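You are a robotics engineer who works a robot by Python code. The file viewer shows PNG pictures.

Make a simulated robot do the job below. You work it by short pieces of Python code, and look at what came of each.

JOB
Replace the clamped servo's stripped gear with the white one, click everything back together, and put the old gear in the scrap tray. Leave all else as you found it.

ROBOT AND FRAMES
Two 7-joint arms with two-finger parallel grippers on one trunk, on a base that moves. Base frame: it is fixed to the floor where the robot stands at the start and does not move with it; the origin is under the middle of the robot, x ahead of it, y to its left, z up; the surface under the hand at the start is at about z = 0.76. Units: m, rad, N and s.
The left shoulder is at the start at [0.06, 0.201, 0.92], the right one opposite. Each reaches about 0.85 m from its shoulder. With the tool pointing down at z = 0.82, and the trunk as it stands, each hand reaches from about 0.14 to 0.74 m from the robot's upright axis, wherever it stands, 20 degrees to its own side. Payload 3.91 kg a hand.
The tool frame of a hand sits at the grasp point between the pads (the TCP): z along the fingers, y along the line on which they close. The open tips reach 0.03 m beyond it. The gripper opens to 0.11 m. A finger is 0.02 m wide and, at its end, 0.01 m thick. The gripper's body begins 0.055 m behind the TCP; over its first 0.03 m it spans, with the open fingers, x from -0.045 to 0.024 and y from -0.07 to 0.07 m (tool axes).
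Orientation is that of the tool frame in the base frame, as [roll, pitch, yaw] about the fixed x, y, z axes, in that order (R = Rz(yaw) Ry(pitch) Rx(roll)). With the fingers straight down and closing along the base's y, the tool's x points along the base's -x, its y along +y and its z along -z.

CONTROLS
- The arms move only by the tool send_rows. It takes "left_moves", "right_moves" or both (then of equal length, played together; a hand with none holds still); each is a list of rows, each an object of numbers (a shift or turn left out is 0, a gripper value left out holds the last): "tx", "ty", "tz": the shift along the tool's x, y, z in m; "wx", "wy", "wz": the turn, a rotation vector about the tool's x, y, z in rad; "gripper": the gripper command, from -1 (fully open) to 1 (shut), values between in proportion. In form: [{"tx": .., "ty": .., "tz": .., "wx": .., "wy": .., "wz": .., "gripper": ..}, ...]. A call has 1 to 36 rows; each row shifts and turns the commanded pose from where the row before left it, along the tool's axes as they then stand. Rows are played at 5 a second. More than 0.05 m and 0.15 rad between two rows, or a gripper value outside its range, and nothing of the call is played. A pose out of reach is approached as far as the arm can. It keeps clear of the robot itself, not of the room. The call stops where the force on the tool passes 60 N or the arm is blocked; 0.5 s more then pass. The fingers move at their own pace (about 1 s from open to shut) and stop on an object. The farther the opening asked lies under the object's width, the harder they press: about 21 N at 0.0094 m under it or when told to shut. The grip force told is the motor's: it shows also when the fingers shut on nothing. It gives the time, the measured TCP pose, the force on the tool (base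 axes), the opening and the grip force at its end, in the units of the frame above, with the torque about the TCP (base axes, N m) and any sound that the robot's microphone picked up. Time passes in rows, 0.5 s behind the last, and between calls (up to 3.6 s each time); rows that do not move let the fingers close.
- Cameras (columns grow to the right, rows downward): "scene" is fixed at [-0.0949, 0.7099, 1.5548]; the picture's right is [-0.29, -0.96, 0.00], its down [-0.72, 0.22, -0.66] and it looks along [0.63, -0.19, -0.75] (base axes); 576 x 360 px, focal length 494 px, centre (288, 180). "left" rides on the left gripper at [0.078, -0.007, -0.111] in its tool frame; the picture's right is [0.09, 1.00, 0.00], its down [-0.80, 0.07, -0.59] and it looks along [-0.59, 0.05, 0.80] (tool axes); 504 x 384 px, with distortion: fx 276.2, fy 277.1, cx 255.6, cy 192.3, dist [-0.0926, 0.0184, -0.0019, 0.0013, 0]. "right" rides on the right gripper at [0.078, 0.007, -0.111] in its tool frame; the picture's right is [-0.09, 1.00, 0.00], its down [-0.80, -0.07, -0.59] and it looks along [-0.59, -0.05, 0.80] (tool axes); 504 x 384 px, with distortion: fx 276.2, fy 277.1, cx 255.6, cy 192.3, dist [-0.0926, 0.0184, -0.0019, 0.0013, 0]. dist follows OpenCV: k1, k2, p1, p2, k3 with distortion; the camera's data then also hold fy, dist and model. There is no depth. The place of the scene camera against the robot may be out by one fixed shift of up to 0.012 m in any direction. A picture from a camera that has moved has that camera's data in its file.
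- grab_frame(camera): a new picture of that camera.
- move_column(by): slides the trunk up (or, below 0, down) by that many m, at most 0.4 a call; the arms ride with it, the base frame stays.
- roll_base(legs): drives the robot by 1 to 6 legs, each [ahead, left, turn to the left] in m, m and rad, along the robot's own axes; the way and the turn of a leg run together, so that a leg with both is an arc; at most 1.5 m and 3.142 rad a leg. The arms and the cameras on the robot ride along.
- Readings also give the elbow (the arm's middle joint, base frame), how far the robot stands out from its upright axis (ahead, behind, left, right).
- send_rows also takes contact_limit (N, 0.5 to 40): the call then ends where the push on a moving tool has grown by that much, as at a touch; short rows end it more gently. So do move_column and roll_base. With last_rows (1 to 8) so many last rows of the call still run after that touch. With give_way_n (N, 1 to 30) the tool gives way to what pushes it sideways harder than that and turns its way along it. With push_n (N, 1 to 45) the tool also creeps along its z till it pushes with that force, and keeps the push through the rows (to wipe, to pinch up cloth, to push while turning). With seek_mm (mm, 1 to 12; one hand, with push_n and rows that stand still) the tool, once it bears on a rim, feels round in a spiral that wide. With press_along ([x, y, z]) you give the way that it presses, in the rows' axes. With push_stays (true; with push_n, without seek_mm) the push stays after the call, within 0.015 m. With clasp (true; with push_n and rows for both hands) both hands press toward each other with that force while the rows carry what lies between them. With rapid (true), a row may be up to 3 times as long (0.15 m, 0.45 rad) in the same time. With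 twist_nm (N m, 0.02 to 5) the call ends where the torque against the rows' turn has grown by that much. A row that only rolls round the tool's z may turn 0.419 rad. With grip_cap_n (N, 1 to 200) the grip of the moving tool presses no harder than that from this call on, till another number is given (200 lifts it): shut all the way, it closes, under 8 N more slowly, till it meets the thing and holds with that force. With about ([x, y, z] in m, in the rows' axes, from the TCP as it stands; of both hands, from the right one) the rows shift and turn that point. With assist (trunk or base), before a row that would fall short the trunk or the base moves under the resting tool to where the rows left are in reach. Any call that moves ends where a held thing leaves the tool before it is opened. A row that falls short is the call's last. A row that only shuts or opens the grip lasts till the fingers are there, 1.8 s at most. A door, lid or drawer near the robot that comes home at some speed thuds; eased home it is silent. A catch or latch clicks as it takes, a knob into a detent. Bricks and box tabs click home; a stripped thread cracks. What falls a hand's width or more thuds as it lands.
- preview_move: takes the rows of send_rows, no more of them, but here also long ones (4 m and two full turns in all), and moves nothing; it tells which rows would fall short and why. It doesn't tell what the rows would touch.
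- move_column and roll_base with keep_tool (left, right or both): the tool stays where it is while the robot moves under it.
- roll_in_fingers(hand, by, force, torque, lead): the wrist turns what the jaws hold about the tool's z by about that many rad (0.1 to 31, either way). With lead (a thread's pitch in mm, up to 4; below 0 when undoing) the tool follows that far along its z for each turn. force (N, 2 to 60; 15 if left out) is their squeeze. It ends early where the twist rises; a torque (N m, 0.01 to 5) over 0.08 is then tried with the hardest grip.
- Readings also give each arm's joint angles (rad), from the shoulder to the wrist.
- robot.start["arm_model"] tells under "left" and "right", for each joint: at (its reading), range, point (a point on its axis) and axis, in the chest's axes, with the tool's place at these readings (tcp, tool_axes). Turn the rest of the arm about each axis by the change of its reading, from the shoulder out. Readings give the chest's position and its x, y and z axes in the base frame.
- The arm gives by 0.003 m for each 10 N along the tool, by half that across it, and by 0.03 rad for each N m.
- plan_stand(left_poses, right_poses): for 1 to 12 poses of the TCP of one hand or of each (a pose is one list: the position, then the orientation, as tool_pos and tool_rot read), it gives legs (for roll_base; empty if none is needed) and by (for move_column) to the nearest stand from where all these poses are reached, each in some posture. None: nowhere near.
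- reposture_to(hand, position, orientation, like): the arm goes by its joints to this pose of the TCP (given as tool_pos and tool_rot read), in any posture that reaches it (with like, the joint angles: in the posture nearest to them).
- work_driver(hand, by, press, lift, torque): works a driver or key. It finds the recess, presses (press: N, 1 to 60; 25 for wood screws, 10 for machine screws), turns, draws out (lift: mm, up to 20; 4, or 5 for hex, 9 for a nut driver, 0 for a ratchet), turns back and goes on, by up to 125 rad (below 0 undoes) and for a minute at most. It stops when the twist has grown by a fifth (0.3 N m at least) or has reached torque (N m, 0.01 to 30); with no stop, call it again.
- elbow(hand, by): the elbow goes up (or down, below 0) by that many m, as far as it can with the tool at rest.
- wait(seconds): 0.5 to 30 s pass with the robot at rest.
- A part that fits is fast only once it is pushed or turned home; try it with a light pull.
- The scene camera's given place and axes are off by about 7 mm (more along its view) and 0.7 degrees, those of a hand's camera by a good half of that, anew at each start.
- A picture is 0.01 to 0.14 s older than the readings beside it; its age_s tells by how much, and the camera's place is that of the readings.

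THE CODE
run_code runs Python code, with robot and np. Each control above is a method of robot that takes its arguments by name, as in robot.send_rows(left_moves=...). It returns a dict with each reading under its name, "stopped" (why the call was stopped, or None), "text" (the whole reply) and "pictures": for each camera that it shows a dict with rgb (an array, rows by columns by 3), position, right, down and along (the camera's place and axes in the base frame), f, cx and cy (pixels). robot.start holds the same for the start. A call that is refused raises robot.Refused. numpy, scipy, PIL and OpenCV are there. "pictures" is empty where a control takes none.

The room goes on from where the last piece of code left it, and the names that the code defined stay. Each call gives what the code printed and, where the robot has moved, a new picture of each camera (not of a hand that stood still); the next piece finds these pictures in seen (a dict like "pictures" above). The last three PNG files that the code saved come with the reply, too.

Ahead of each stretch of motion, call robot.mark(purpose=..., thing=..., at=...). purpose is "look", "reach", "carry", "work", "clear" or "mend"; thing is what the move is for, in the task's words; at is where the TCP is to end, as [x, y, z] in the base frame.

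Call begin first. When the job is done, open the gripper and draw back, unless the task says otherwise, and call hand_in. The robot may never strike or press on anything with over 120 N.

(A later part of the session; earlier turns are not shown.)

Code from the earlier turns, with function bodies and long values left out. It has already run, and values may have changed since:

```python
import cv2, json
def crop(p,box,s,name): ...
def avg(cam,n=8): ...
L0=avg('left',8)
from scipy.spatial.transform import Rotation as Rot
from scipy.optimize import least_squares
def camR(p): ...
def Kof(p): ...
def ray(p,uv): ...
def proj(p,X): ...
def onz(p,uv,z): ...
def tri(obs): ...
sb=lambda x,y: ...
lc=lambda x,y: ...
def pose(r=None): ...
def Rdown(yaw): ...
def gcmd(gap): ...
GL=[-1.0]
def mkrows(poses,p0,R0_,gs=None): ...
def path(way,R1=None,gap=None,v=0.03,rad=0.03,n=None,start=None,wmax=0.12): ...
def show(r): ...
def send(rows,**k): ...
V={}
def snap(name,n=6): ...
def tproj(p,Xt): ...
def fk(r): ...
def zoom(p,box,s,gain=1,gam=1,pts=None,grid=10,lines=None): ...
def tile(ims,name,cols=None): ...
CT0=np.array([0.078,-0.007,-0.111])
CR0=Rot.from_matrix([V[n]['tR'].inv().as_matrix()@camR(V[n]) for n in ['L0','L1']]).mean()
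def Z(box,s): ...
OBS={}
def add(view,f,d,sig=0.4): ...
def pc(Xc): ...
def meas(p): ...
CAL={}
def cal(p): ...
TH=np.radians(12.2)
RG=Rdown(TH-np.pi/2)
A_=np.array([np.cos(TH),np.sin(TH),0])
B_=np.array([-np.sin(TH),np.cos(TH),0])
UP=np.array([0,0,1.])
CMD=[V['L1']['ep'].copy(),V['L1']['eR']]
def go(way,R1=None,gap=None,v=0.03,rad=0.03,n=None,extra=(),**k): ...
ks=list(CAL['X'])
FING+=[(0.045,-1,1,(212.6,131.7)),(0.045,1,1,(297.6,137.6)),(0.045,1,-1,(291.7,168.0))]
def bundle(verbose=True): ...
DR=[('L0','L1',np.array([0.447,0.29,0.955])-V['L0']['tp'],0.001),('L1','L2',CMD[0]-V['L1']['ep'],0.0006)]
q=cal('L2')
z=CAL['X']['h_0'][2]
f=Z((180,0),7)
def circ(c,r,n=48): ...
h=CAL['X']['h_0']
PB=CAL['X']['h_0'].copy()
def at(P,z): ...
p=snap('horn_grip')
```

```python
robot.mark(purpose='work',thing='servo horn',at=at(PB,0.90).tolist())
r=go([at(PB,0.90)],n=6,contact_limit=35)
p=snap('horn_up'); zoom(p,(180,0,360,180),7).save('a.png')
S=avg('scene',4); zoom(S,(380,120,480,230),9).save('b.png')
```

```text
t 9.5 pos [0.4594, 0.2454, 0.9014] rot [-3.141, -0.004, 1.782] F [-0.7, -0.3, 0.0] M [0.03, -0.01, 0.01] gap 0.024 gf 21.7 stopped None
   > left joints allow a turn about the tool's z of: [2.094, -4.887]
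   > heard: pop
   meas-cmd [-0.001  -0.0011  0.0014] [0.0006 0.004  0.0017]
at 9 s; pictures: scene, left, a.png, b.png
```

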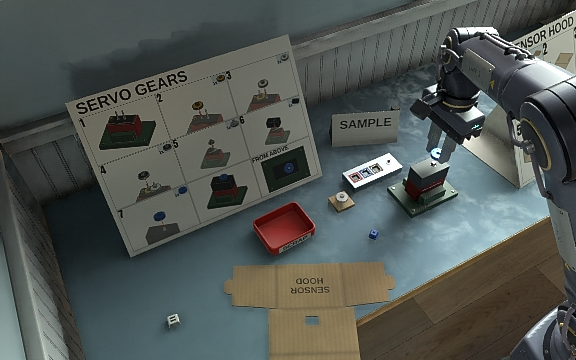

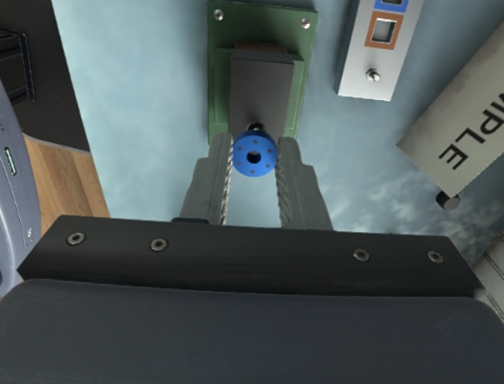

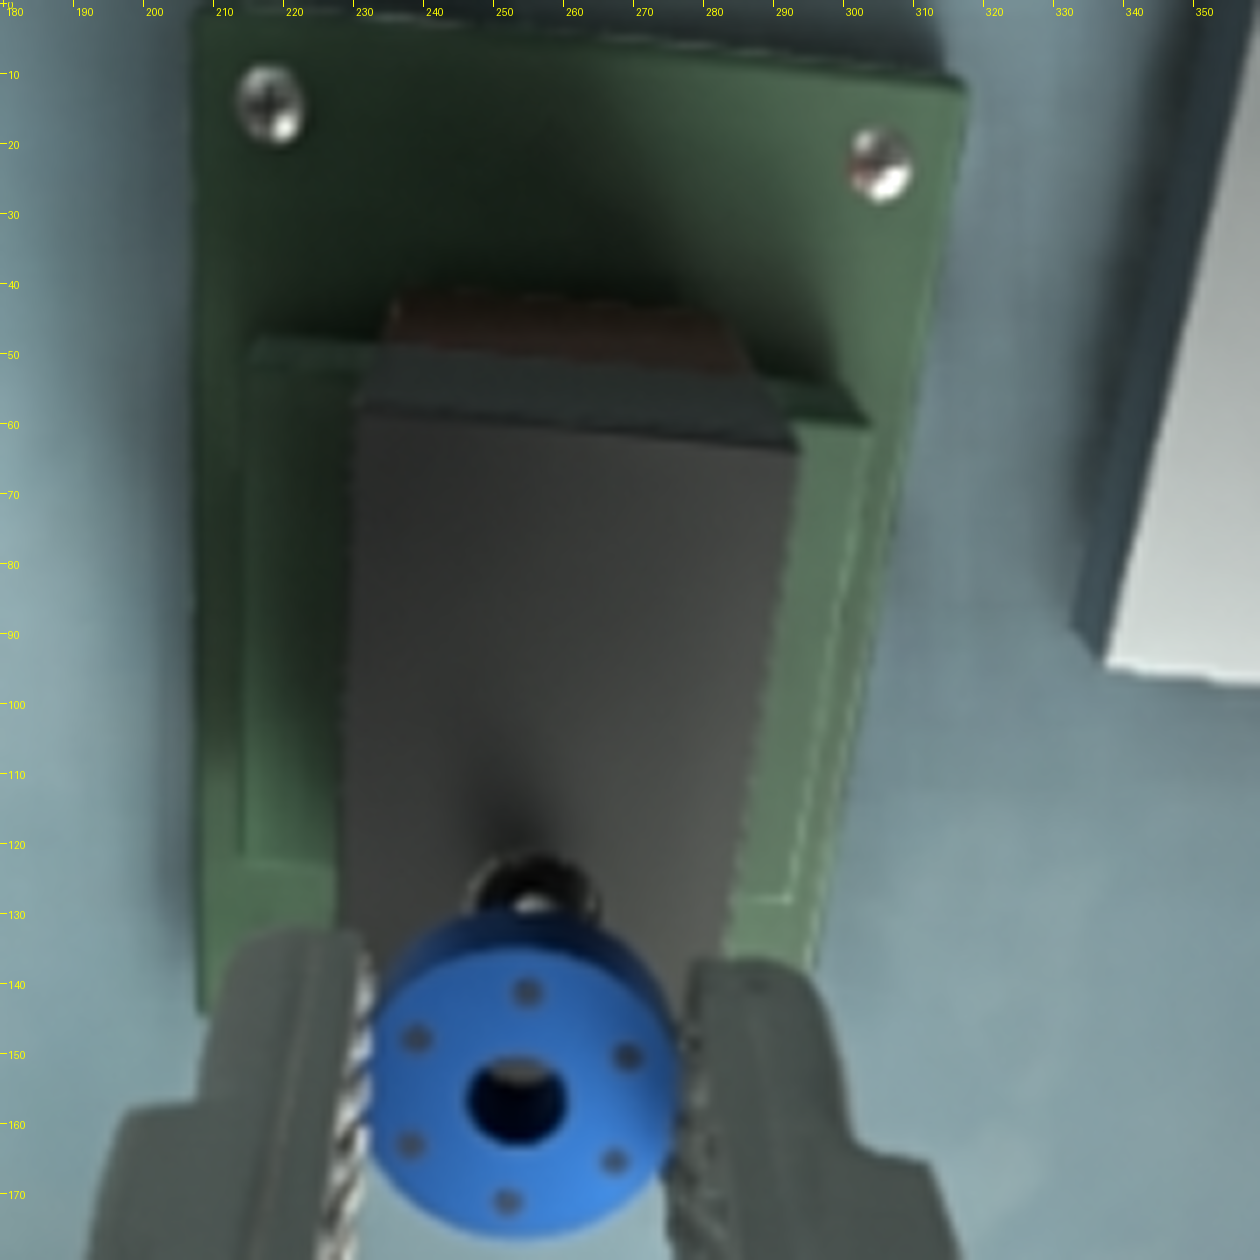

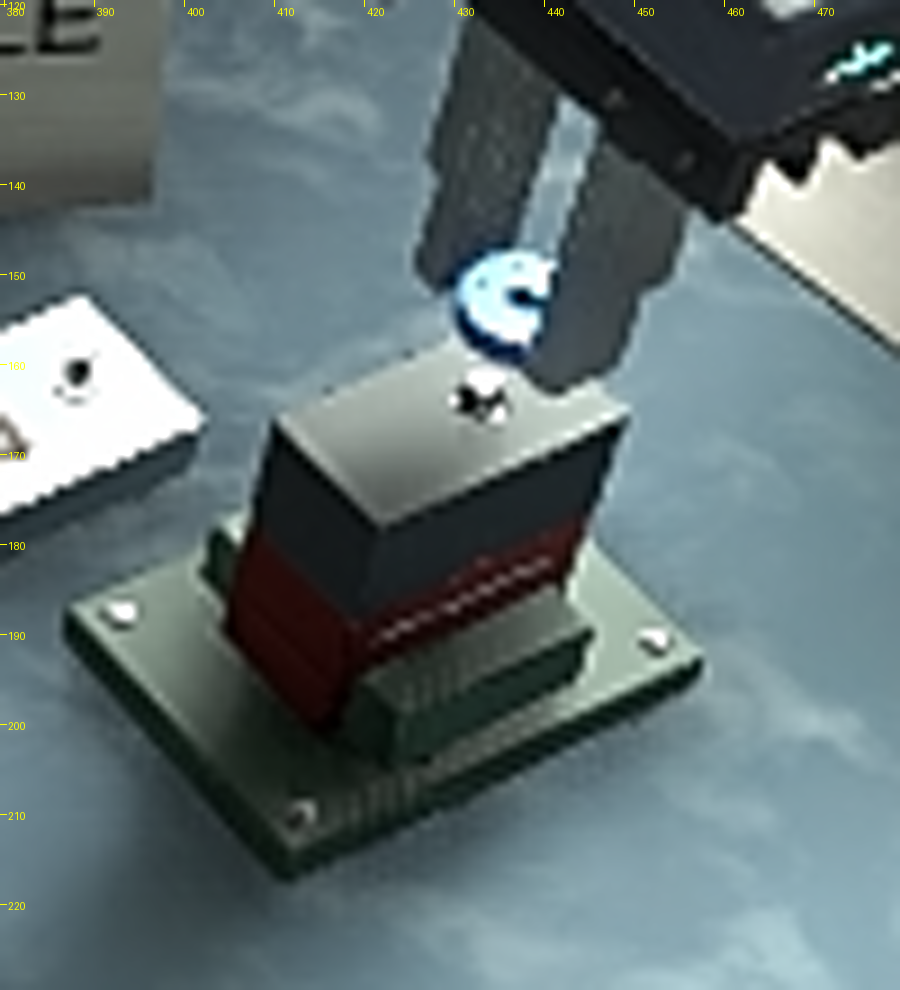

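```python
def sv(a,b,z=0): return at(PB+a*A_+b*B_,z)
PH=sv(-0.025,0.113)
robot.mark(purpose='carry',thing='servo horn',at=at(PH,0.792).tolist())
r=go([at(PH,0.90),at(PH,0.805)],rad=0.05)
r=go([at(PH,0.785)],n=10,contact_limit=2.5)
p=snap('horn_down'); zoom(p,(150,40,360,200),6).save('a.png')
```

```text
t 11.6 pos [0.4109, 0.351, 0.8054] rot [-3.14, -0.004, 1.782] F [0.4, -0.4, -0.6] M [-0.02, 0.0, -0.02] gap 0.024 gf 21.3 stopped None
   > left joints allow a turn about the tool's z of: [1.745, -5.236]
   meas-cmd [-0.0012 -0.0007  0.0004] [0.0016 0.004  0.0017]
t 13.6 pos [0.4102, 0.3524, 0.7954] rot [-3.14, -0.004, 1.782] F [1.0, 0.8, 0.4] M [0.01, 0.01, 0.0] gap 0.024 gf 21.2 stopped stopped in row 7 (left hand): the force on the tool changed by as much as was asked; the commanded pose now lies on the row's line, as far along as the tool got
   > left joints allow a turn about the tool's z of: [1.745, -5.236]
   > stopped in row 7 (left hand): the force on the tool changed by as much as was asked; the commanded pose now lies on the row's line, as far along as the tool got
   meas-cmd [-0.0019  0.0007  0.0104] [0.0016 0.004  0.0017]
at 14 s; pictures: scene, left, a.png
```

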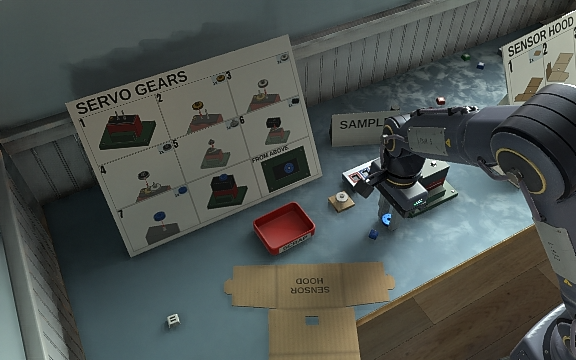

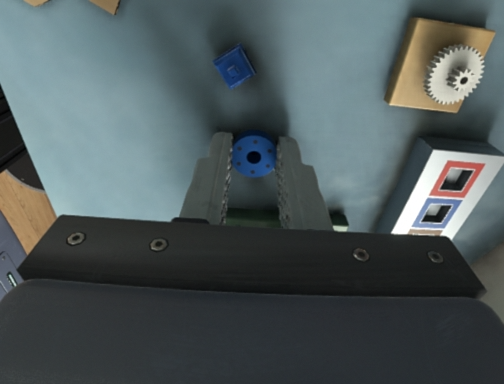

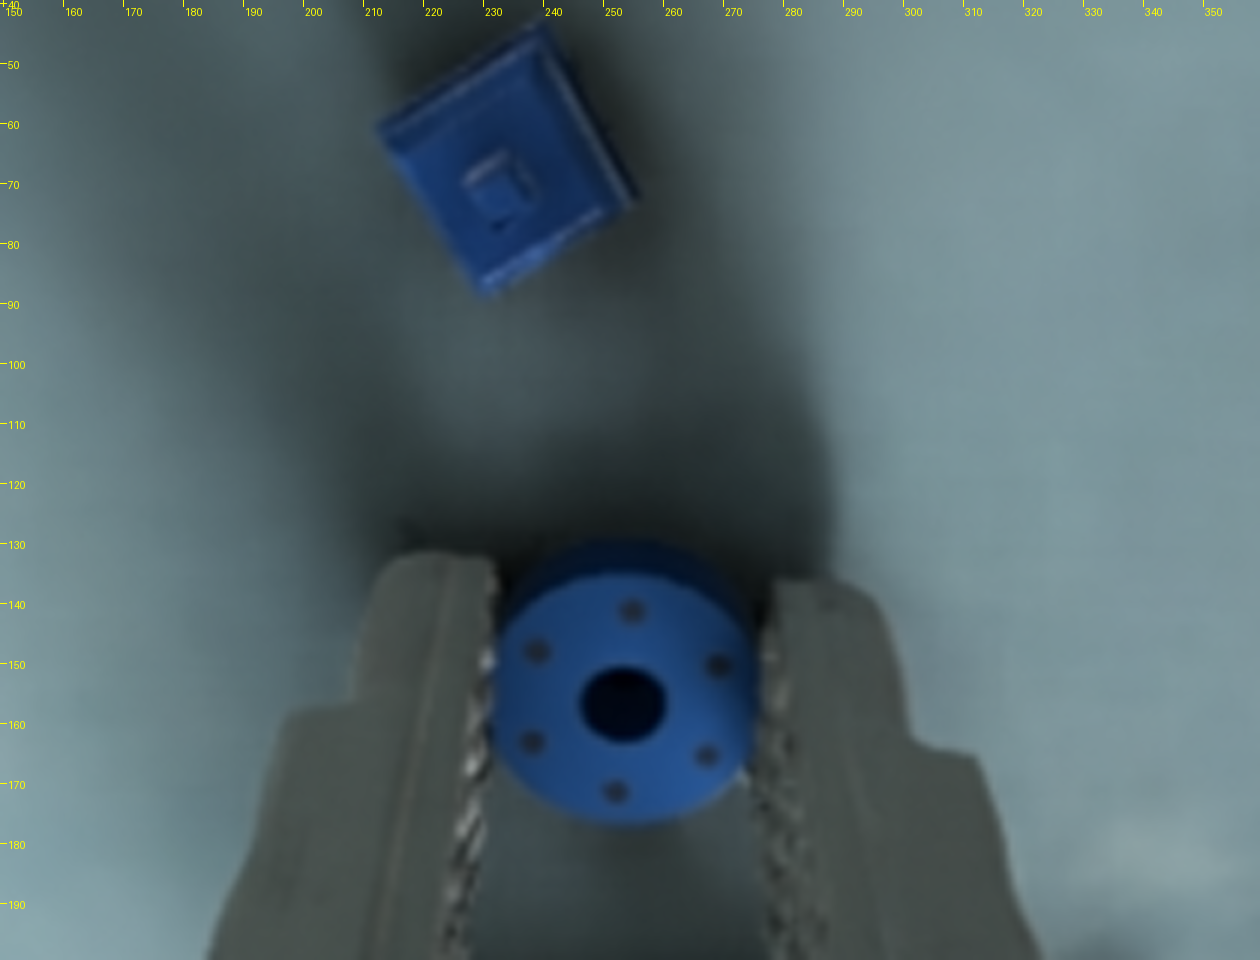

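```python
def go(way,R1=None,gap=None,v=0.03,rad=0.03,n=None,extra=(),pre=(),**k):
    R1=CMD[1] if R1 is None else R1; p0=CMD[0].copy(); p1=np.array(way[-1],float)
    for x in pre:
        if 'gripper' in x: GL[0]=x['gripper']
    rows=list(pre)+path(way,R1,gap,v,rad,n,start=tuple(CMD))+list(extra)
    r=send(rows,**k)
    if r['stopped']:
        d=(p1-p0)/np.linalg.norm(p1-p0); CMD[0]=p0+d*np.dot(pose()[0]-p0,d); CMD[1]=R1
    else: CMD[0],CMD[1]=p1,R1
    print('   cmd',CMD[0],'meas-cmd',pose()[0]-CMD[0],(R1.inv()*pose()[1]).as_rotvec())
    return r
ZH=meas(V['horn_down'])[0][2]; print(ZH)
CMD[:]=[at(PH,ZH)+[-0.001,-0.0003,0],RG]; PH=CMD[0].copy()
X=CAL['X']; PC=np.mean([X[k] for k in X if k.startswith('c_')],0); print(PC,(PC-PB)@A_,(PC-PB)@B_)
robot.mark(purpose='clear',thing='servo horn',at=PH.tolist())
send([dict(gripper=gcmd(0.036))])
robot.mark(purpose='reach',thing='servo cover',at=at(PC,0.856).tolist())
r=go([at(PH,0.905),at(PC,0.905),at(PC,0.882)],gap=0.056,rad=0.04)
p=snap('L3'); zoom(p,(180,0,360,200),6,pts=proj(cal(p),list(CAL['X'].values()))).save('a.png')
zoom(V['horn_down'],(380,10,504,125),10).save('b.png')
```

```text
0.7949837349099537
[0.4588 0.2546 0.844 ] 0.00011530299929147556 0.008228901735372907
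t 14.3 pos [0.4099, 0.3524, 0.7955] rot [-3.14, -0.004, 1.782] F [-0.2, 0.2, -0.3] M [-0.01, -0.02, 0.02] gap 0.0362 gf 0.0 stopped None
   > left joints allow a turn about the tool's z of: [1.745, -5.236]
t 16.8 pos [0.4598, 0.2529, 0.8827] rot [-3.138, -0.008, 1.785] F [0.0, 0.3, 0.8] M [0.0, -0.01, 0.0] gap 0.0569 gf 0.1 stopped None
   > left joints allow a turn about the tool's z of: [2.094, -4.887]
   cmd [0.4588 0.2546 0.882 ] meas-cmd [ 0.001  -0.0017  0.0007] [ 0.0036  0.008  -0.0013]
at 17 s; pictures: scene, left, a.png, b.png
```

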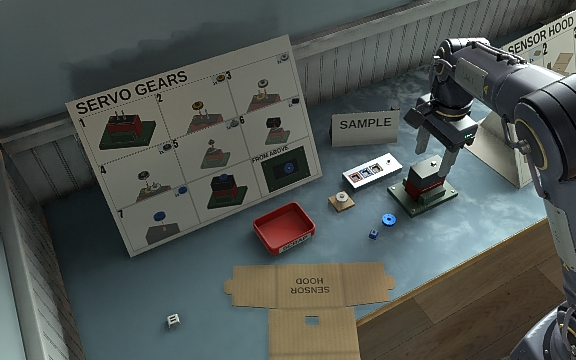

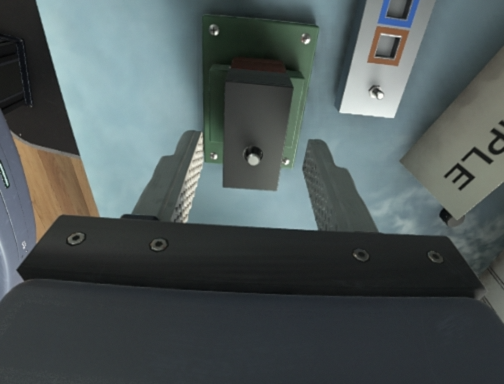

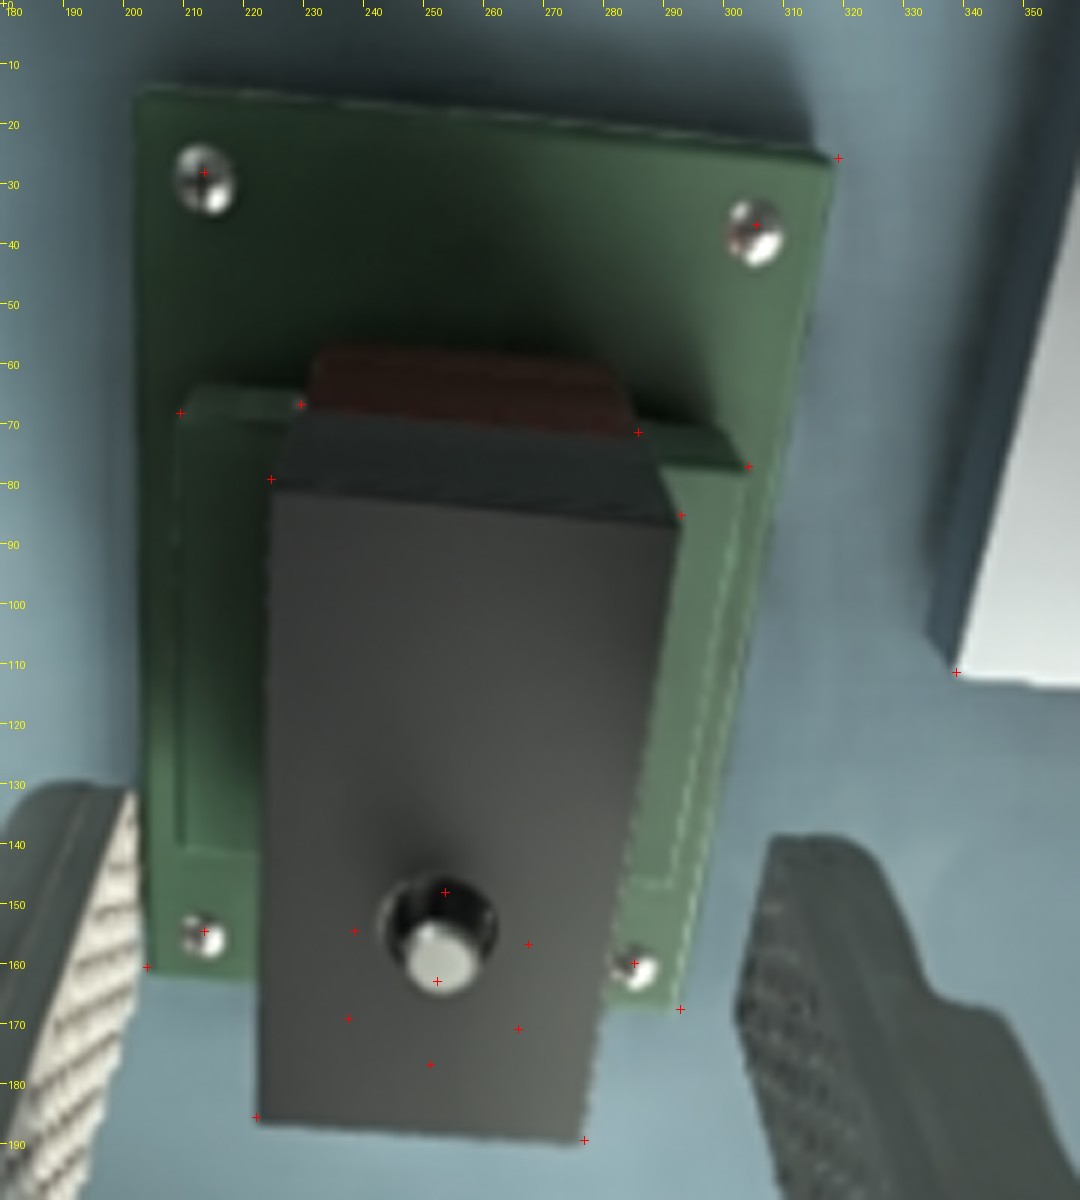

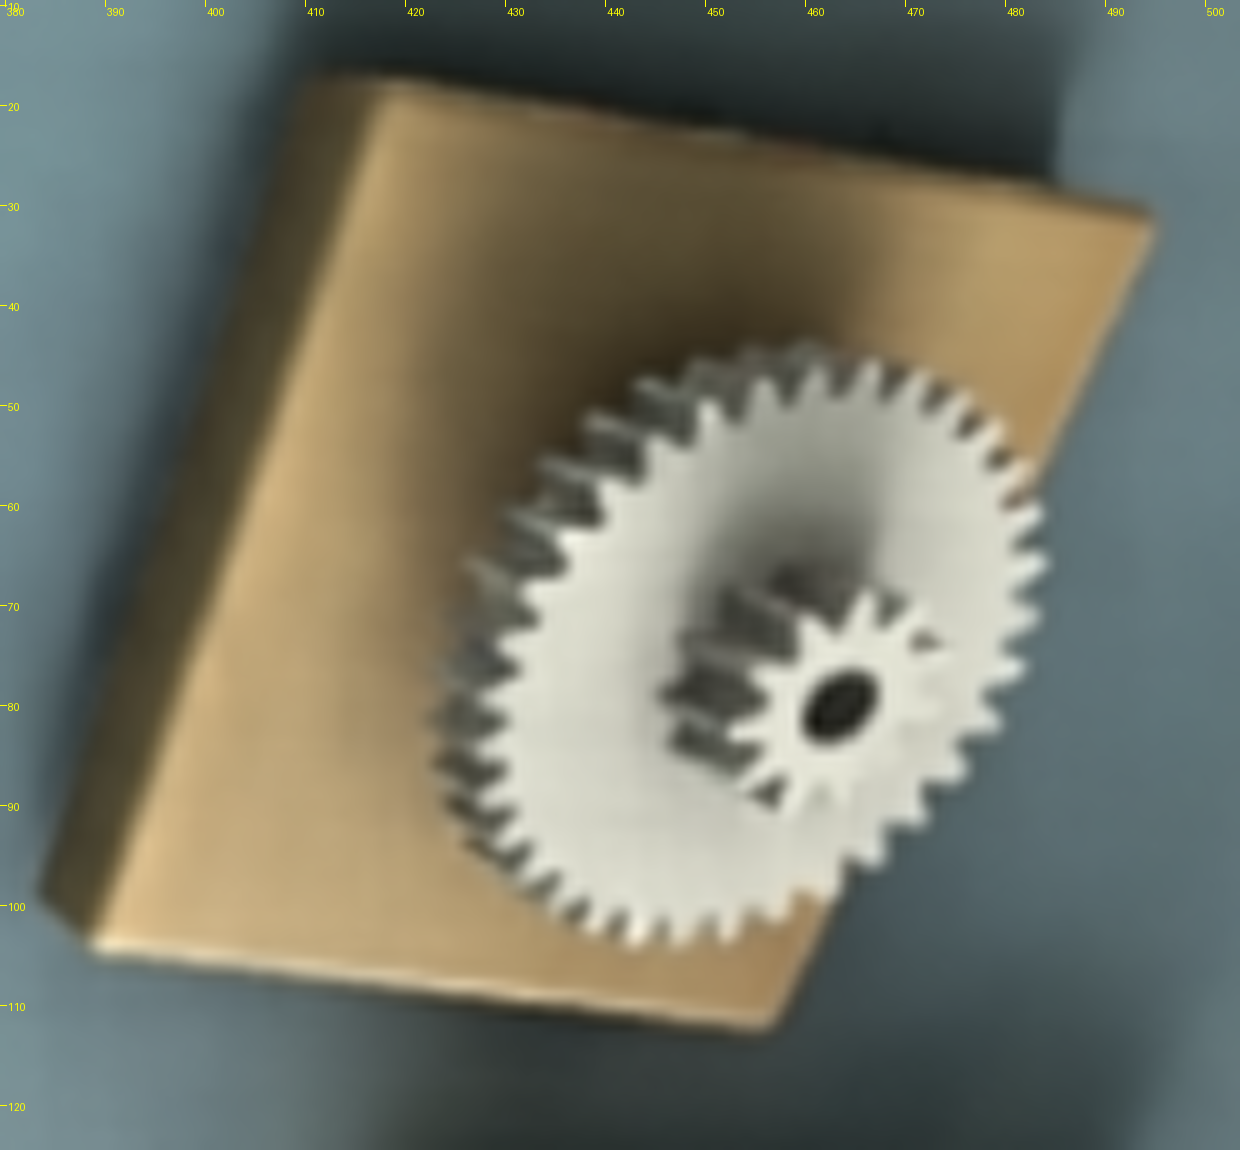

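```python
add('L3',Z((180,0),6),dict(c_NL=(272,487),c_FL=(682,527),c_NR=(256,1123),c_FR=(581,1147),p_FR=(677,1012),p_NR=(146,974),p_FL=(836,168),w_NR=(954,679),j_FL=(747,473),j_NL=(180,417),s_NL=(302,409),s_FL=(637,437)))
add('L3',Z((180,0),6),dict(b_NL=(204,179),b_FL=(754,232),b_FR=(632,967),b_NR=(202,935)),0.5)
add('horn_grip',Z((180,0),7),dict(c_NL=(325,491),c_FL=(823,537),h_0=(517,1101),h_1=(528,992),h_2=(628,1056),h_3=(615,1161),h_4=(509,1202),h_5=(411,1145),h_6=(417,1039),p_FL=(1000,123),w_NR=(1138,741),j_FL=(893,490),s_FL=(764,437)))
add('horn_grip',Z((180,0),7),dict(b_NL=(240,137),b_FL=(902,200)),0.5)
add('horn_up',Z((180,0),7),dict(c_NL=(355,409),c_FL=(802,452),p_FL=(970,91),w_NR=(1104,668),j_FL=(873,429)))
add('horn_up',Z((180,0),7),dict(b_NL=(271,104),b_FL=(879,164)),0.5)
bundle(False)
from scipy.ndimage import map_coordinates, gaussian_filter
def ortho(q,c,half,res=0.0004,col=False):
    t=np.arange(-half,half+1e-9,res); a,b=np.meshgrid(t,-t)
    Xw=np.array(c)+a[...,None]*A_+b[...,None]*B_
    uv=pc((Xw.reshape(-1,3)-q['position'])@camR(q)).reshape(len(t),len(t),2).astype(np.float32)
    im=cv2.remap(q['rgbf'].astype(np.float32),uv[...,0],uv[...,1],cv2.INTER_CUBIC)
    return im if col else im.mean(2)
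def match(qr,q,c,half=0.006,sr=0.004,res=0.00025,c2=None):
    c2=c if c2 is None else c2
    T=ortho(qr,c,half,res);I=ortho(q,c2,half+sr,res)
    m=cv2.matchTemplate(I,T,cv2.TM_CCOEFF_NORMED); j,i=np.unravel_index(m.argmax(),m.shape)
    if min(i,j)==0 or max(i,j)==len(m)-1: return None,0
    di=.5*(m[j,i-1]-m[j,i+1])/(m[j,i-1]-2*m[j,i]+m[j,i+1]);dj=.5*(m[j-1,i]-m[j+1,i])/(m[j-1,i]-2*m[j,i]+m[j+1,i])
    h=(len(m)-1)/2
    return proj(q,c2+(i+di-h)*res*A_-(j+dj-h)*res*B_)[0],m[j,i]
X=CAL['X']; q3=cal('L3'); zw=X['w_NR'][2]
FE={k:X[k] for k in ['b_NL','b_FL','b_FR','b_NR','w_NR','j_FL','p_FL']}
FE['w_FR']=onz(q3,(394,117),zw); FE['brown1']=onz(q3,(370,58),zw); FE['brown2']=onz(q3,(396,60),zw); FE['p_NL']=onz(q3,(202,16),X['p_FL'][2])
def locate(name,FE=FE,ref='L3',thr=0.85):
    p=V[name]; p.pop('ep',None); q=cal(p); qr=cal(ref); P_=[];U=[];used=[]
    for k,c in FE.items():
        uv,s=match(qr,q,c)
        if s>thr and 6<uv[1]<215 and 5<uv[0]<498: P_.append(c);U.append(uv);used.append(k)
    tp0,tR0=meas(p);P_=np.array(P_);U=np.array(U)
    def res(x):
        tp=tp0+x[:3];tR=tR0*Rot.from_rotvec(x[3:])
        return np.r_[x[:3]/0.0008,x[3:]/0.001,(pc(CAL['cR'].inv().apply(tR.inv().apply(P_-tp)-CAL['ct']))-U).ravel()/0.15]
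    s=least_squares(res,np.zeros(6),x_scale=0.001,loss='cauchy',f_scale=2)
    p['ep']=tp0+s.x[:3];p['eR']=tR0*Rot.from_rotvec(s.x[3:])
    print(name,'n',len(used),'rms px',round(np.sqrt(np.mean(s.fun[6:]**2))*.15,2),'pos',p['ep'],'ab',ab(p['ep']),'tilt',(RG.inv()*p['eR']).as_rotvec(),'vs meas',s.x[:3])
    return p['ep'].copy(),p['eR']
PB=at(X['h_0'],0); PC=np.mean([X[k] for k in X if k.startswith('c_')],0)
def ab(P): return np.array([(P-PB)@A_,(P-PB)@B_,P[2]])
print(X['h_0'],PC)
for n in ['L2','horn_grip','horn_up']:
    print(V[n]['ep']); locate(n)
print(ab(V['L3']['ep']),(RG.inv()*V['L3']['eR']).as_rotvec())
for a,b in [('c_FL','c_FR'),('c_NL','c_NR'),('b_FL','b_FR'),('b_NL','b_NR')]: d=X[a]-X[b];print(np.degrees(np.arctan2(-d[0],d[1])))
```

```text
rms 0.5318547474803399 max 3.237043013490535 cam [-0.0029  0.0011  0.002  -0.01    0.0009  0.0066] sd [0.0005 0.0005 0.0012 0.0022 0.0027 0.0018] fg [-0.0002  0.0006 -0.0002]
[0.4603 0.246  0.8554] [0.459  0.2538 0.8434]
[0.4615 0.2467 0.8915]
L2 n 9 rms px 0.08 pos [0.4617 0.2468 0.8912] ab [0.0015 0.0005 0.8912] tilt [-0.0005 -0.0036 -0.0009] vs meas [-0.0008 -0.0005 -0.0007]
[0.4602 0.247  0.88  ]
horn_grip n 9 rms px 1.29 pos [0.46   0.247  0.8799] ab [-0.0001  0.001   0.8799] tilt [ 0.0007  0.0056 -0.0019] vs meas [-0.0003  0.0004  0.0001]
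[0.4595 0.2452 0.9008]
horn_up n 8 rms px 0.07 pos [0.4597 0.2452 0.9007] ab [-0.0008 -0.0007  0.9007] tilt [ 0.0012  0.0053 -0.0029] vs meas [ 0.0003  0.0002 -0.0002]
[0.0006 0.0074 0.883 ] [ 0.0034  0.0089 -0.0022]
12.108620288436255
11.89357282649831
12.148296797490275
12.186250514209362
at 17 s; pictures: none, as the robot has not moved
```

```python
def locate(name,FE=FE,ref='L3',thr=0.85):
    p=V[name]; p.pop('ep',None); q=cal(p); qr=cal(ref); P_=[];U=[]
    for k,c in FE.items():
        uv,s=match(qr,q,c)
        if s>thr and 6<uv[1]<215 and 5<uv[0]<498: P_.append(c);U.append(uv)
    tp0,tR0=meas(p);P_=np.array(P_);U=np.array(U)
    def res(x):
        tp=tp0+x[:3];tR=tR0*Rot.from_rotvec(x[3:])
        return np.r_[x[:3]/0.0008,x[3:]/0.001,(pc(CAL['cR'].inv().apply(tR.inv().apply(P_-tp)-CAL['ct']))-U).ravel()/0.15]
    while True:
        s=least_squares(res,np.zeros(6),x_scale=0.001); e=np.linalg.norm(s.fun[6:].reshape(-1,2),axis=1)*.15
        if e.max()<0.45 or len(e)<=3: break
        P_=np.delete(P_,e.argmax(),0);U=np.delete(U,e.argmax(),0)
    p['ep']=tp0+s.x[:3];p['eR']=tR0*Rot.from_rotvec(s.x[3:])
    print(name,'n',len(U),'rms px',round(np.sqrt(np.mean(s.fun[6:]**2))*.15,2),'pos',p['ep'],'ab mm',(ab(p['ep'])*1000).round(2),'tilt',(RG.inv()*p['eR']).as_rotvec(),'vs meas',s.x[:3])
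    return p['ep'].copy(),p['eR']
TH=np.radians(12.1); RG=Rdown(TH-np.pi/2); A_=np.array([np.cos(TH),np.sin(TH),0]); B_=np.array([-np.sin(TH),np.cos(TH),0])
CMD[:]=[V['L3']['ep'].copy(),V['L3']['eR']]
robot.mark(purpose='reach',thing='servo cover',at=at(PC,0.856).tolist())
r=go([at(PC,0.856)],RG,gap=0.048,n=4,extra=[dict(gripper=1.0)])
p=snap('cover_grip'); locate('cover_grip'); zoom(p,(170,0,370,230),5,gam=.8).save('a.png')
```

```text
t 18.9 pos [0.4588, 0.2536, 0.8552] rot [-3.138, 0.004, 1.777] F [-0.4, -0.2, -0.8] M [0.04, 0.0, 0.03] gap 0.036 gf 20.4 stopped None
   > left joints allow a turn about the tool's z of: [2.094, -4.887]
   cmd [0.459  0.2538 0.856 ] meas-cmd [-0.0002 -0.0002 -0.0008] [ 0.0036 -0.004   0.005 ]
cover_grip n 9 rms px 0.11 pos [0.4589 0.2543 0.8551] ab mm [  0.39   8.39 855.11] tilt [ 0.0043 -0.002   0.0029] vs meas [ 0.0002 -0.0006 -0.0004]
at 19 s; pictures: scene, left, a.png
```

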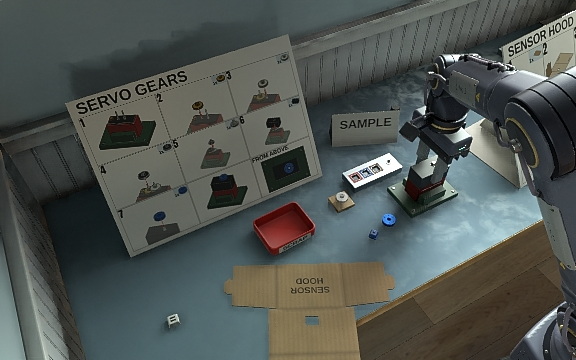

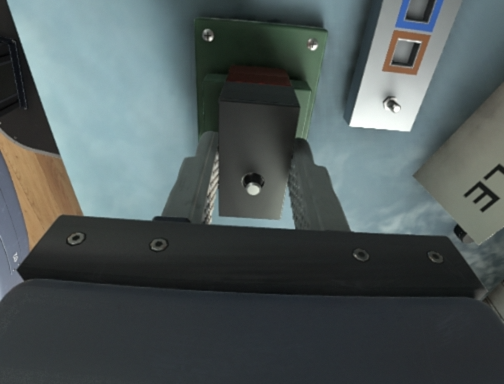

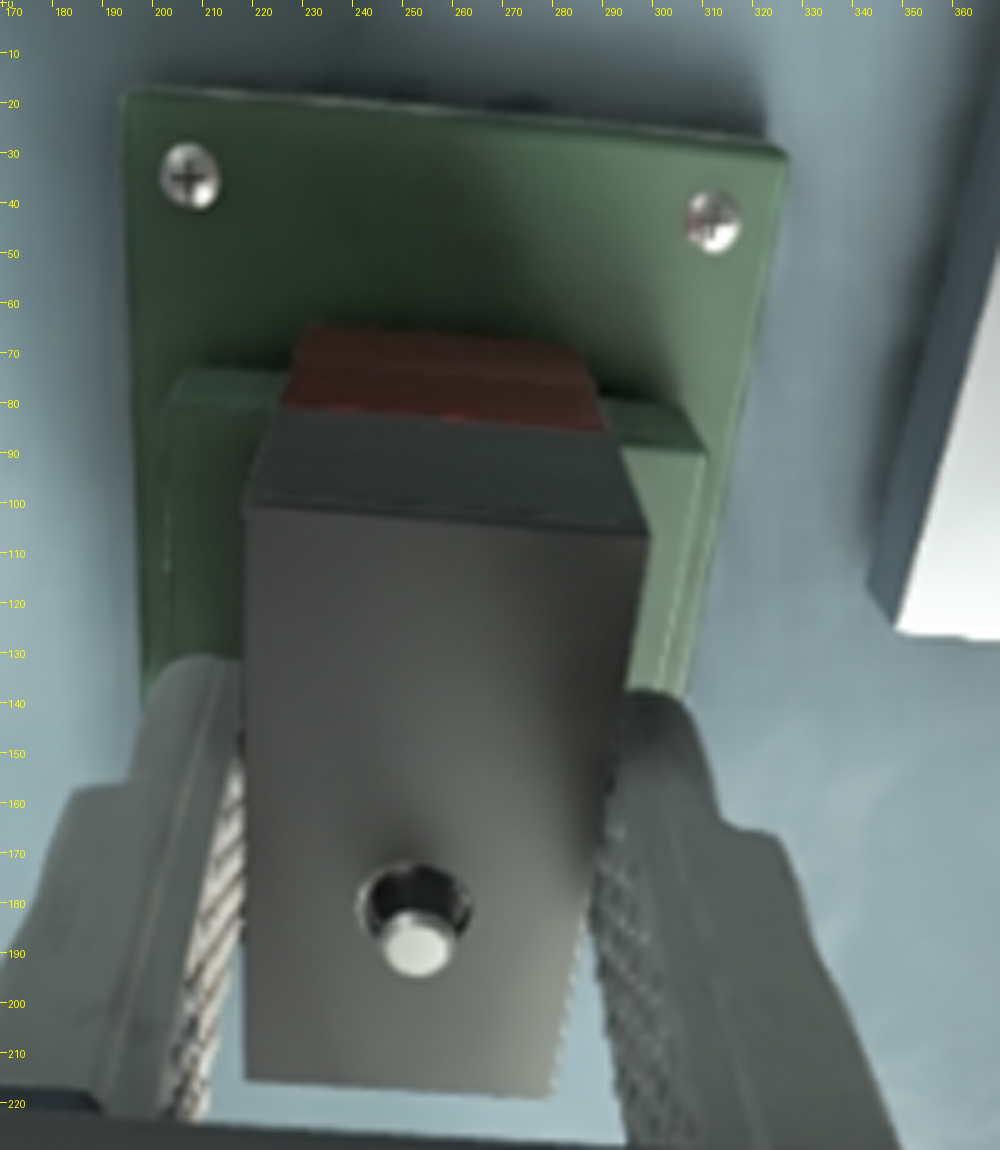

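```python
robot.mark(purpose='work',thing='servo cover',at=at(PC,0.907).tolist())
r=go([at(PC,0.907)],n=12,contact_limit=35)
p=snap('cover_up'); locate('cover_up'); zoom(p,(170,0,370,230),5,gam=.8).save('a.png')
S=avg('scene',4); zoom(S,(380,120,480,230),9).save('b.png')
```

```text
t 21.9 pos [0.4587, 0.2549, 0.9065] rot [-3.138, 0.005, 1.777] F [0.3, 0.1, 0.5] M [-0.01, 0.0, -0.01] gap 0.036 gf 21.1 stopped None
   > left joints allow a turn about the tool's z of: [1.92, -4.363]
   > heard: pop
   cmd [0.459  0.2538 0.907 ] meas-cmd [-0.0003  0.0011 -0.0005] [ 0.0036 -0.005   0.005 ]
cover_up n 9 rms px 0.14 pos [0.4593 0.2554 0.906 ] ab mm [  1.02   9.38 905.97] tilt [ 0.0041 -0.004   0.0026] vs meas [ 0.0003 -0.0002 -0.0001]
at 22 s; pictures: scene, left, a.png, b.png
```

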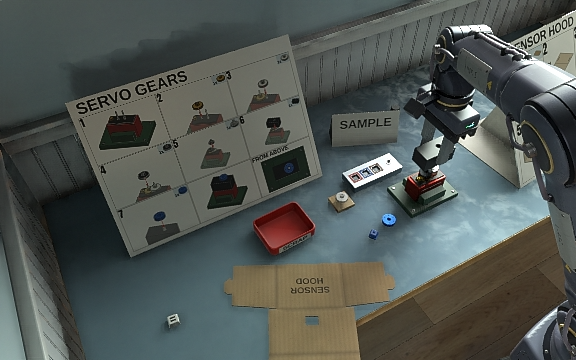

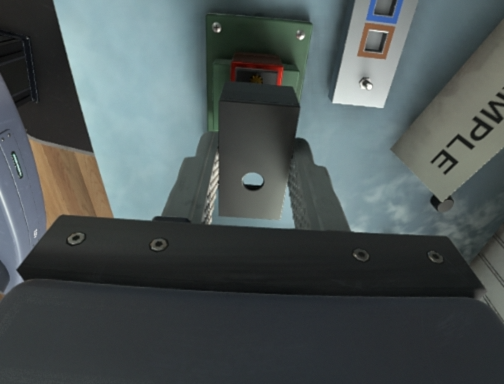

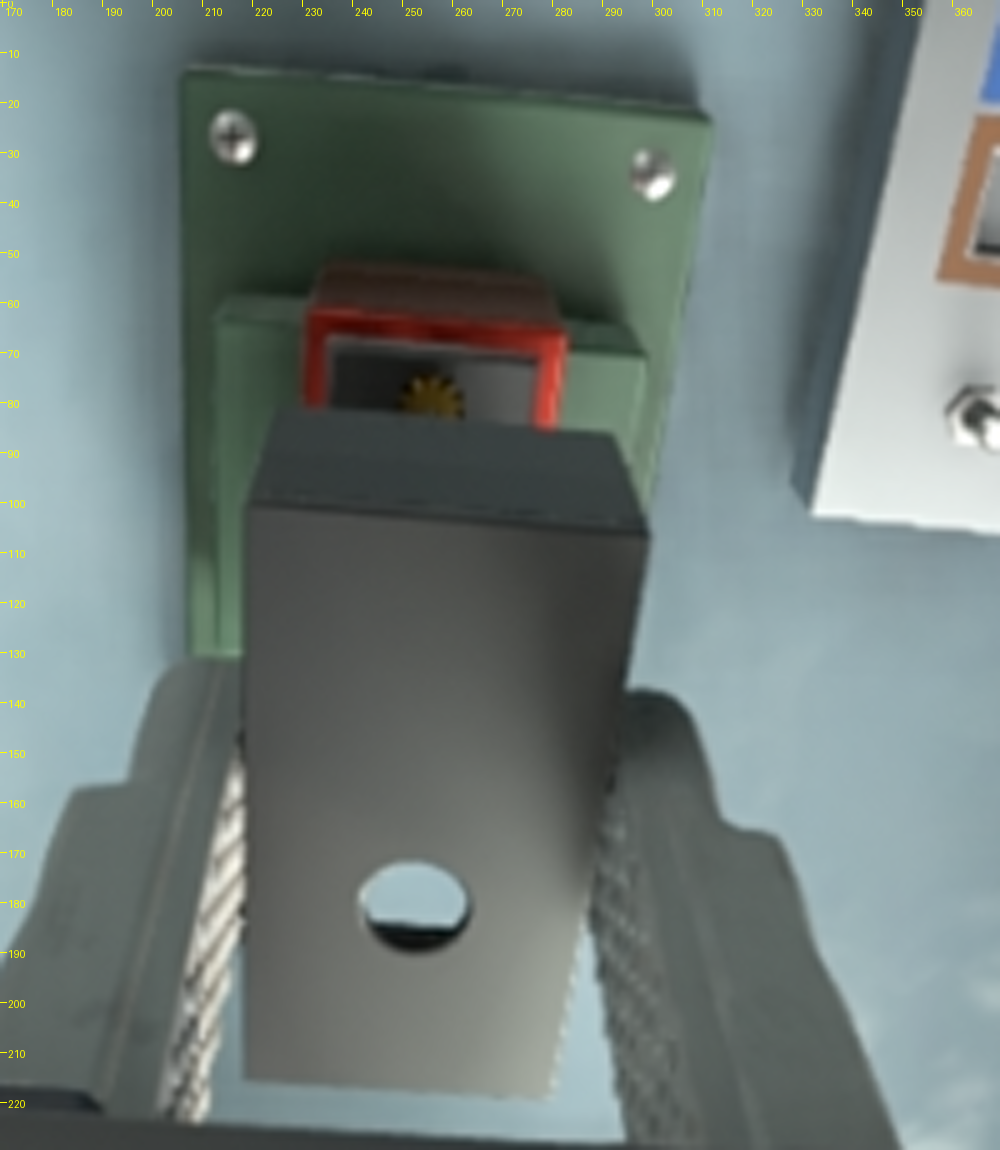

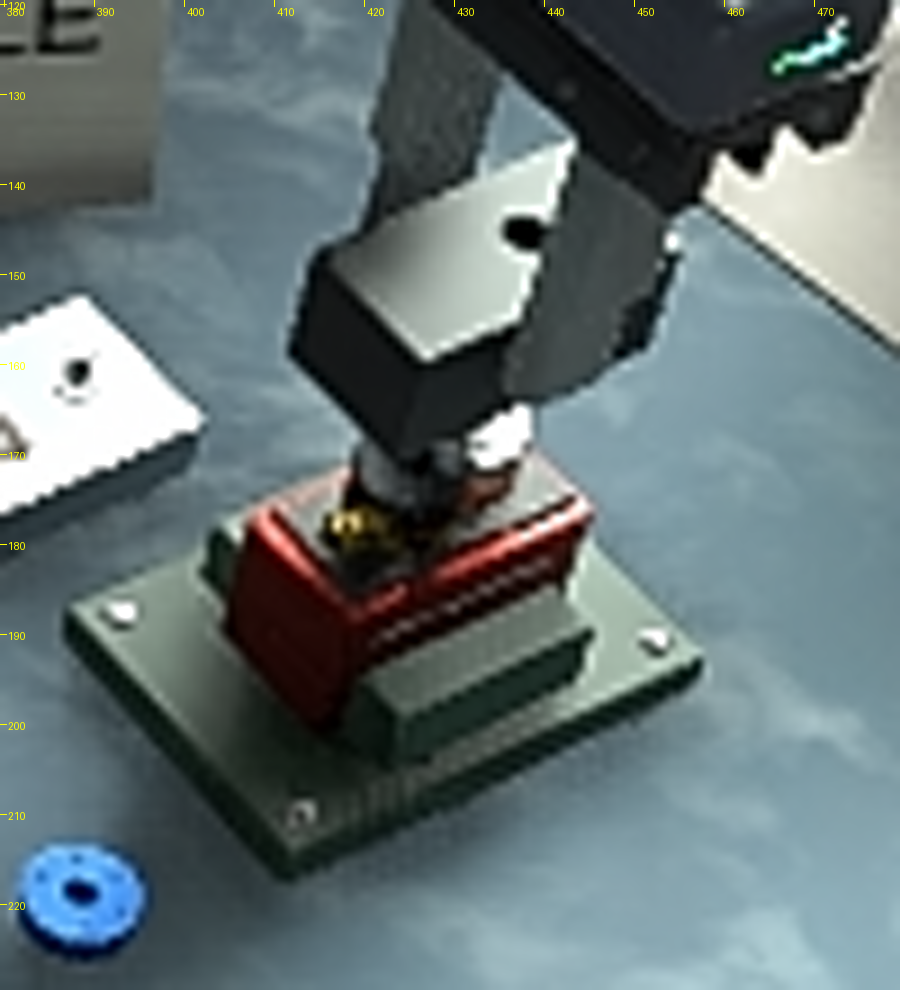

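```python
PCV=sv(-0.105,-0.005)
robot.mark(purpose='carry',thing='servo cover',at=at(PCV,0.805).tolist())
r=go([at(PCV,0.912),at(PCV,0.813)],rad=0.05)
r=go([at(PCV,0.799)],n=7,contact_limit=2.5)
p=snap('cover_down'); zoom(p,(150,0,504,240),4).save('a.png')
```

```text
t 24.1 pos [0.3579, 0.2214, 0.8116] rot [-3.14, 0.005, 1.777] F [-0.3, 0.2, -0.2] M [0.0, -0.03, 0.02] gap 0.036 gf 21.1 stopped None
   > left joints allow a turn about the tool's z of: [2.269, -4.887]
   cmd [0.3587 0.2191 0.813 ] meas-cmd [-0.0008  0.0023 -0.0014] [ 0.0016 -0.005   0.005 ]
t 25.9 pos [0.358, 0.2209, 0.8026] rot [-3.141, 0.003, 1.776] F [0.0, -0.7, 0.5] M [-0.01, 0.01, -0.02] gap 0.036 gf 20.9 stopped stopped in row 6 (left hand): the force on the tool changed by as much as was asked; the commanded pose now lies on the row's line, as far along as the tool got
   > left joints allow a turn about the tool's z of: [2.269, -4.887]
   > stopped in row 6 (left hand): the force on the tool changed by as much as was asked; the commanded pose now lies on the row's line, as far along as the tool got
   cmd [0.3587 0.2191 0.8026] meas-cmd [-0.0007  0.0018  0.    ] [ 0.0006 -0.003   0.006 ]
at 26 s; pictures: scene, left, a.png
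```

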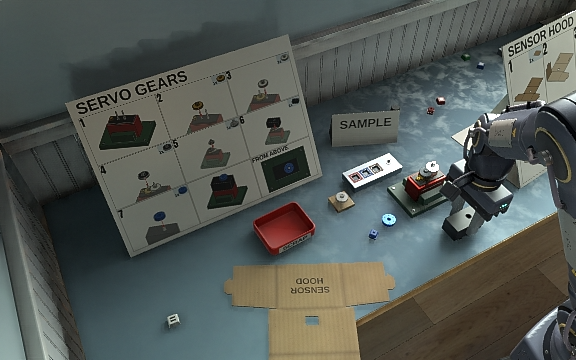

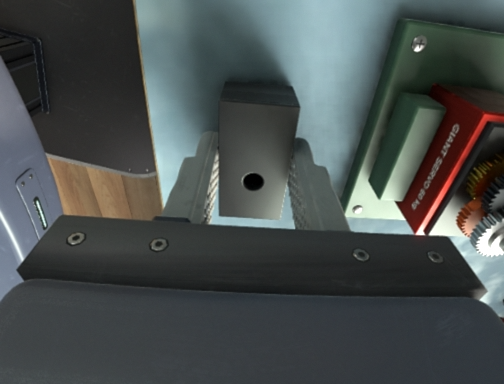

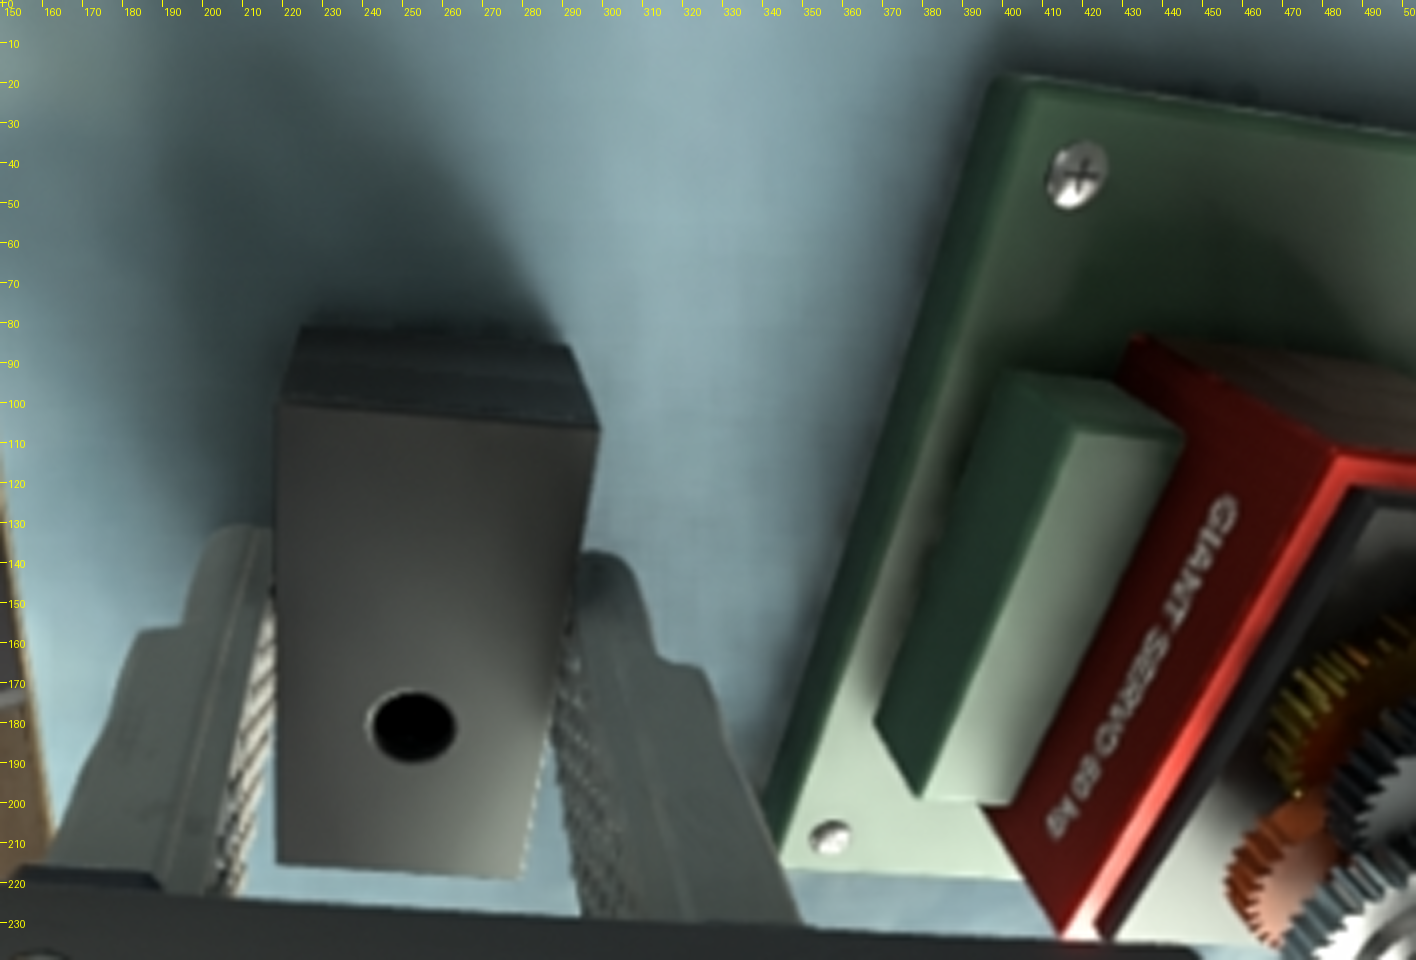

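```python
zoom(V['cover_down'],(410,140,504,275),9,gam=.7).save('b.png')
CMD[0]=meas(V['cover_down'])[0]; PCV=CMD[0].copy(); print(PCV)
CMD[1]=RG*Rot.from_rotvec([0.002,-0.002,0.003])
robot.mark(purpose='clear',thing='servo cover',at=PCV.tolist())
send([dict(gripper=gcmd(0.048))])
snap('cover_rel')
robot.mark(purpose='reach',thing='output gear',at=at(PB,0.86).tolist())
r=go([at(PCV,0.90),at(PB,0.90),at(PB,0.88)],RG,gap=0.044,rad=0.035)
p=snap('L4'); locate('L4'); zoom(p,(190,30,320,180),8,gam=.8).save('a.png')
```

```text
[0.3583 0.2208 0.8027]
t 26.7 pos [0.3591, 0.2212, 0.8028] rot [-3.139, 0.003, 1.776] F [-0.3, 0.2, -0.2] M [-0.01, -0.04, 0.0] gap 0.0481 gf 0.1 stopped None
   > left joints allow a turn about the tool's z of: [2.269, -4.887]
t 28.9 pos [0.4619, 0.2448, 0.8792] rot [3.14, -0.001, 1.779] F [-0.3, 0.4, -0.5] M [0.01, 0.0, 0.02] gap 0.0454 gf 0.1 stopped None
   > left joints allow a turn about the tool's z of: [2.094, -4.887]
   cmd [0.4603 0.246  0.88  ] meas-cmd [ 0.0016 -0.0012 -0.0008] [-0.0016  0.001   0.003 ]
L4 n 9 rms px 0.1 pos [0.4616 0.2441 0.8799] ab mm [  0.85  -2.17 879.95] tilt [-0.0011  0.0019  0.0028] vs meas [-0.0001 -0.0005  0.0002]
at 29 s; pictures: scene, left, b.png, a.png
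```

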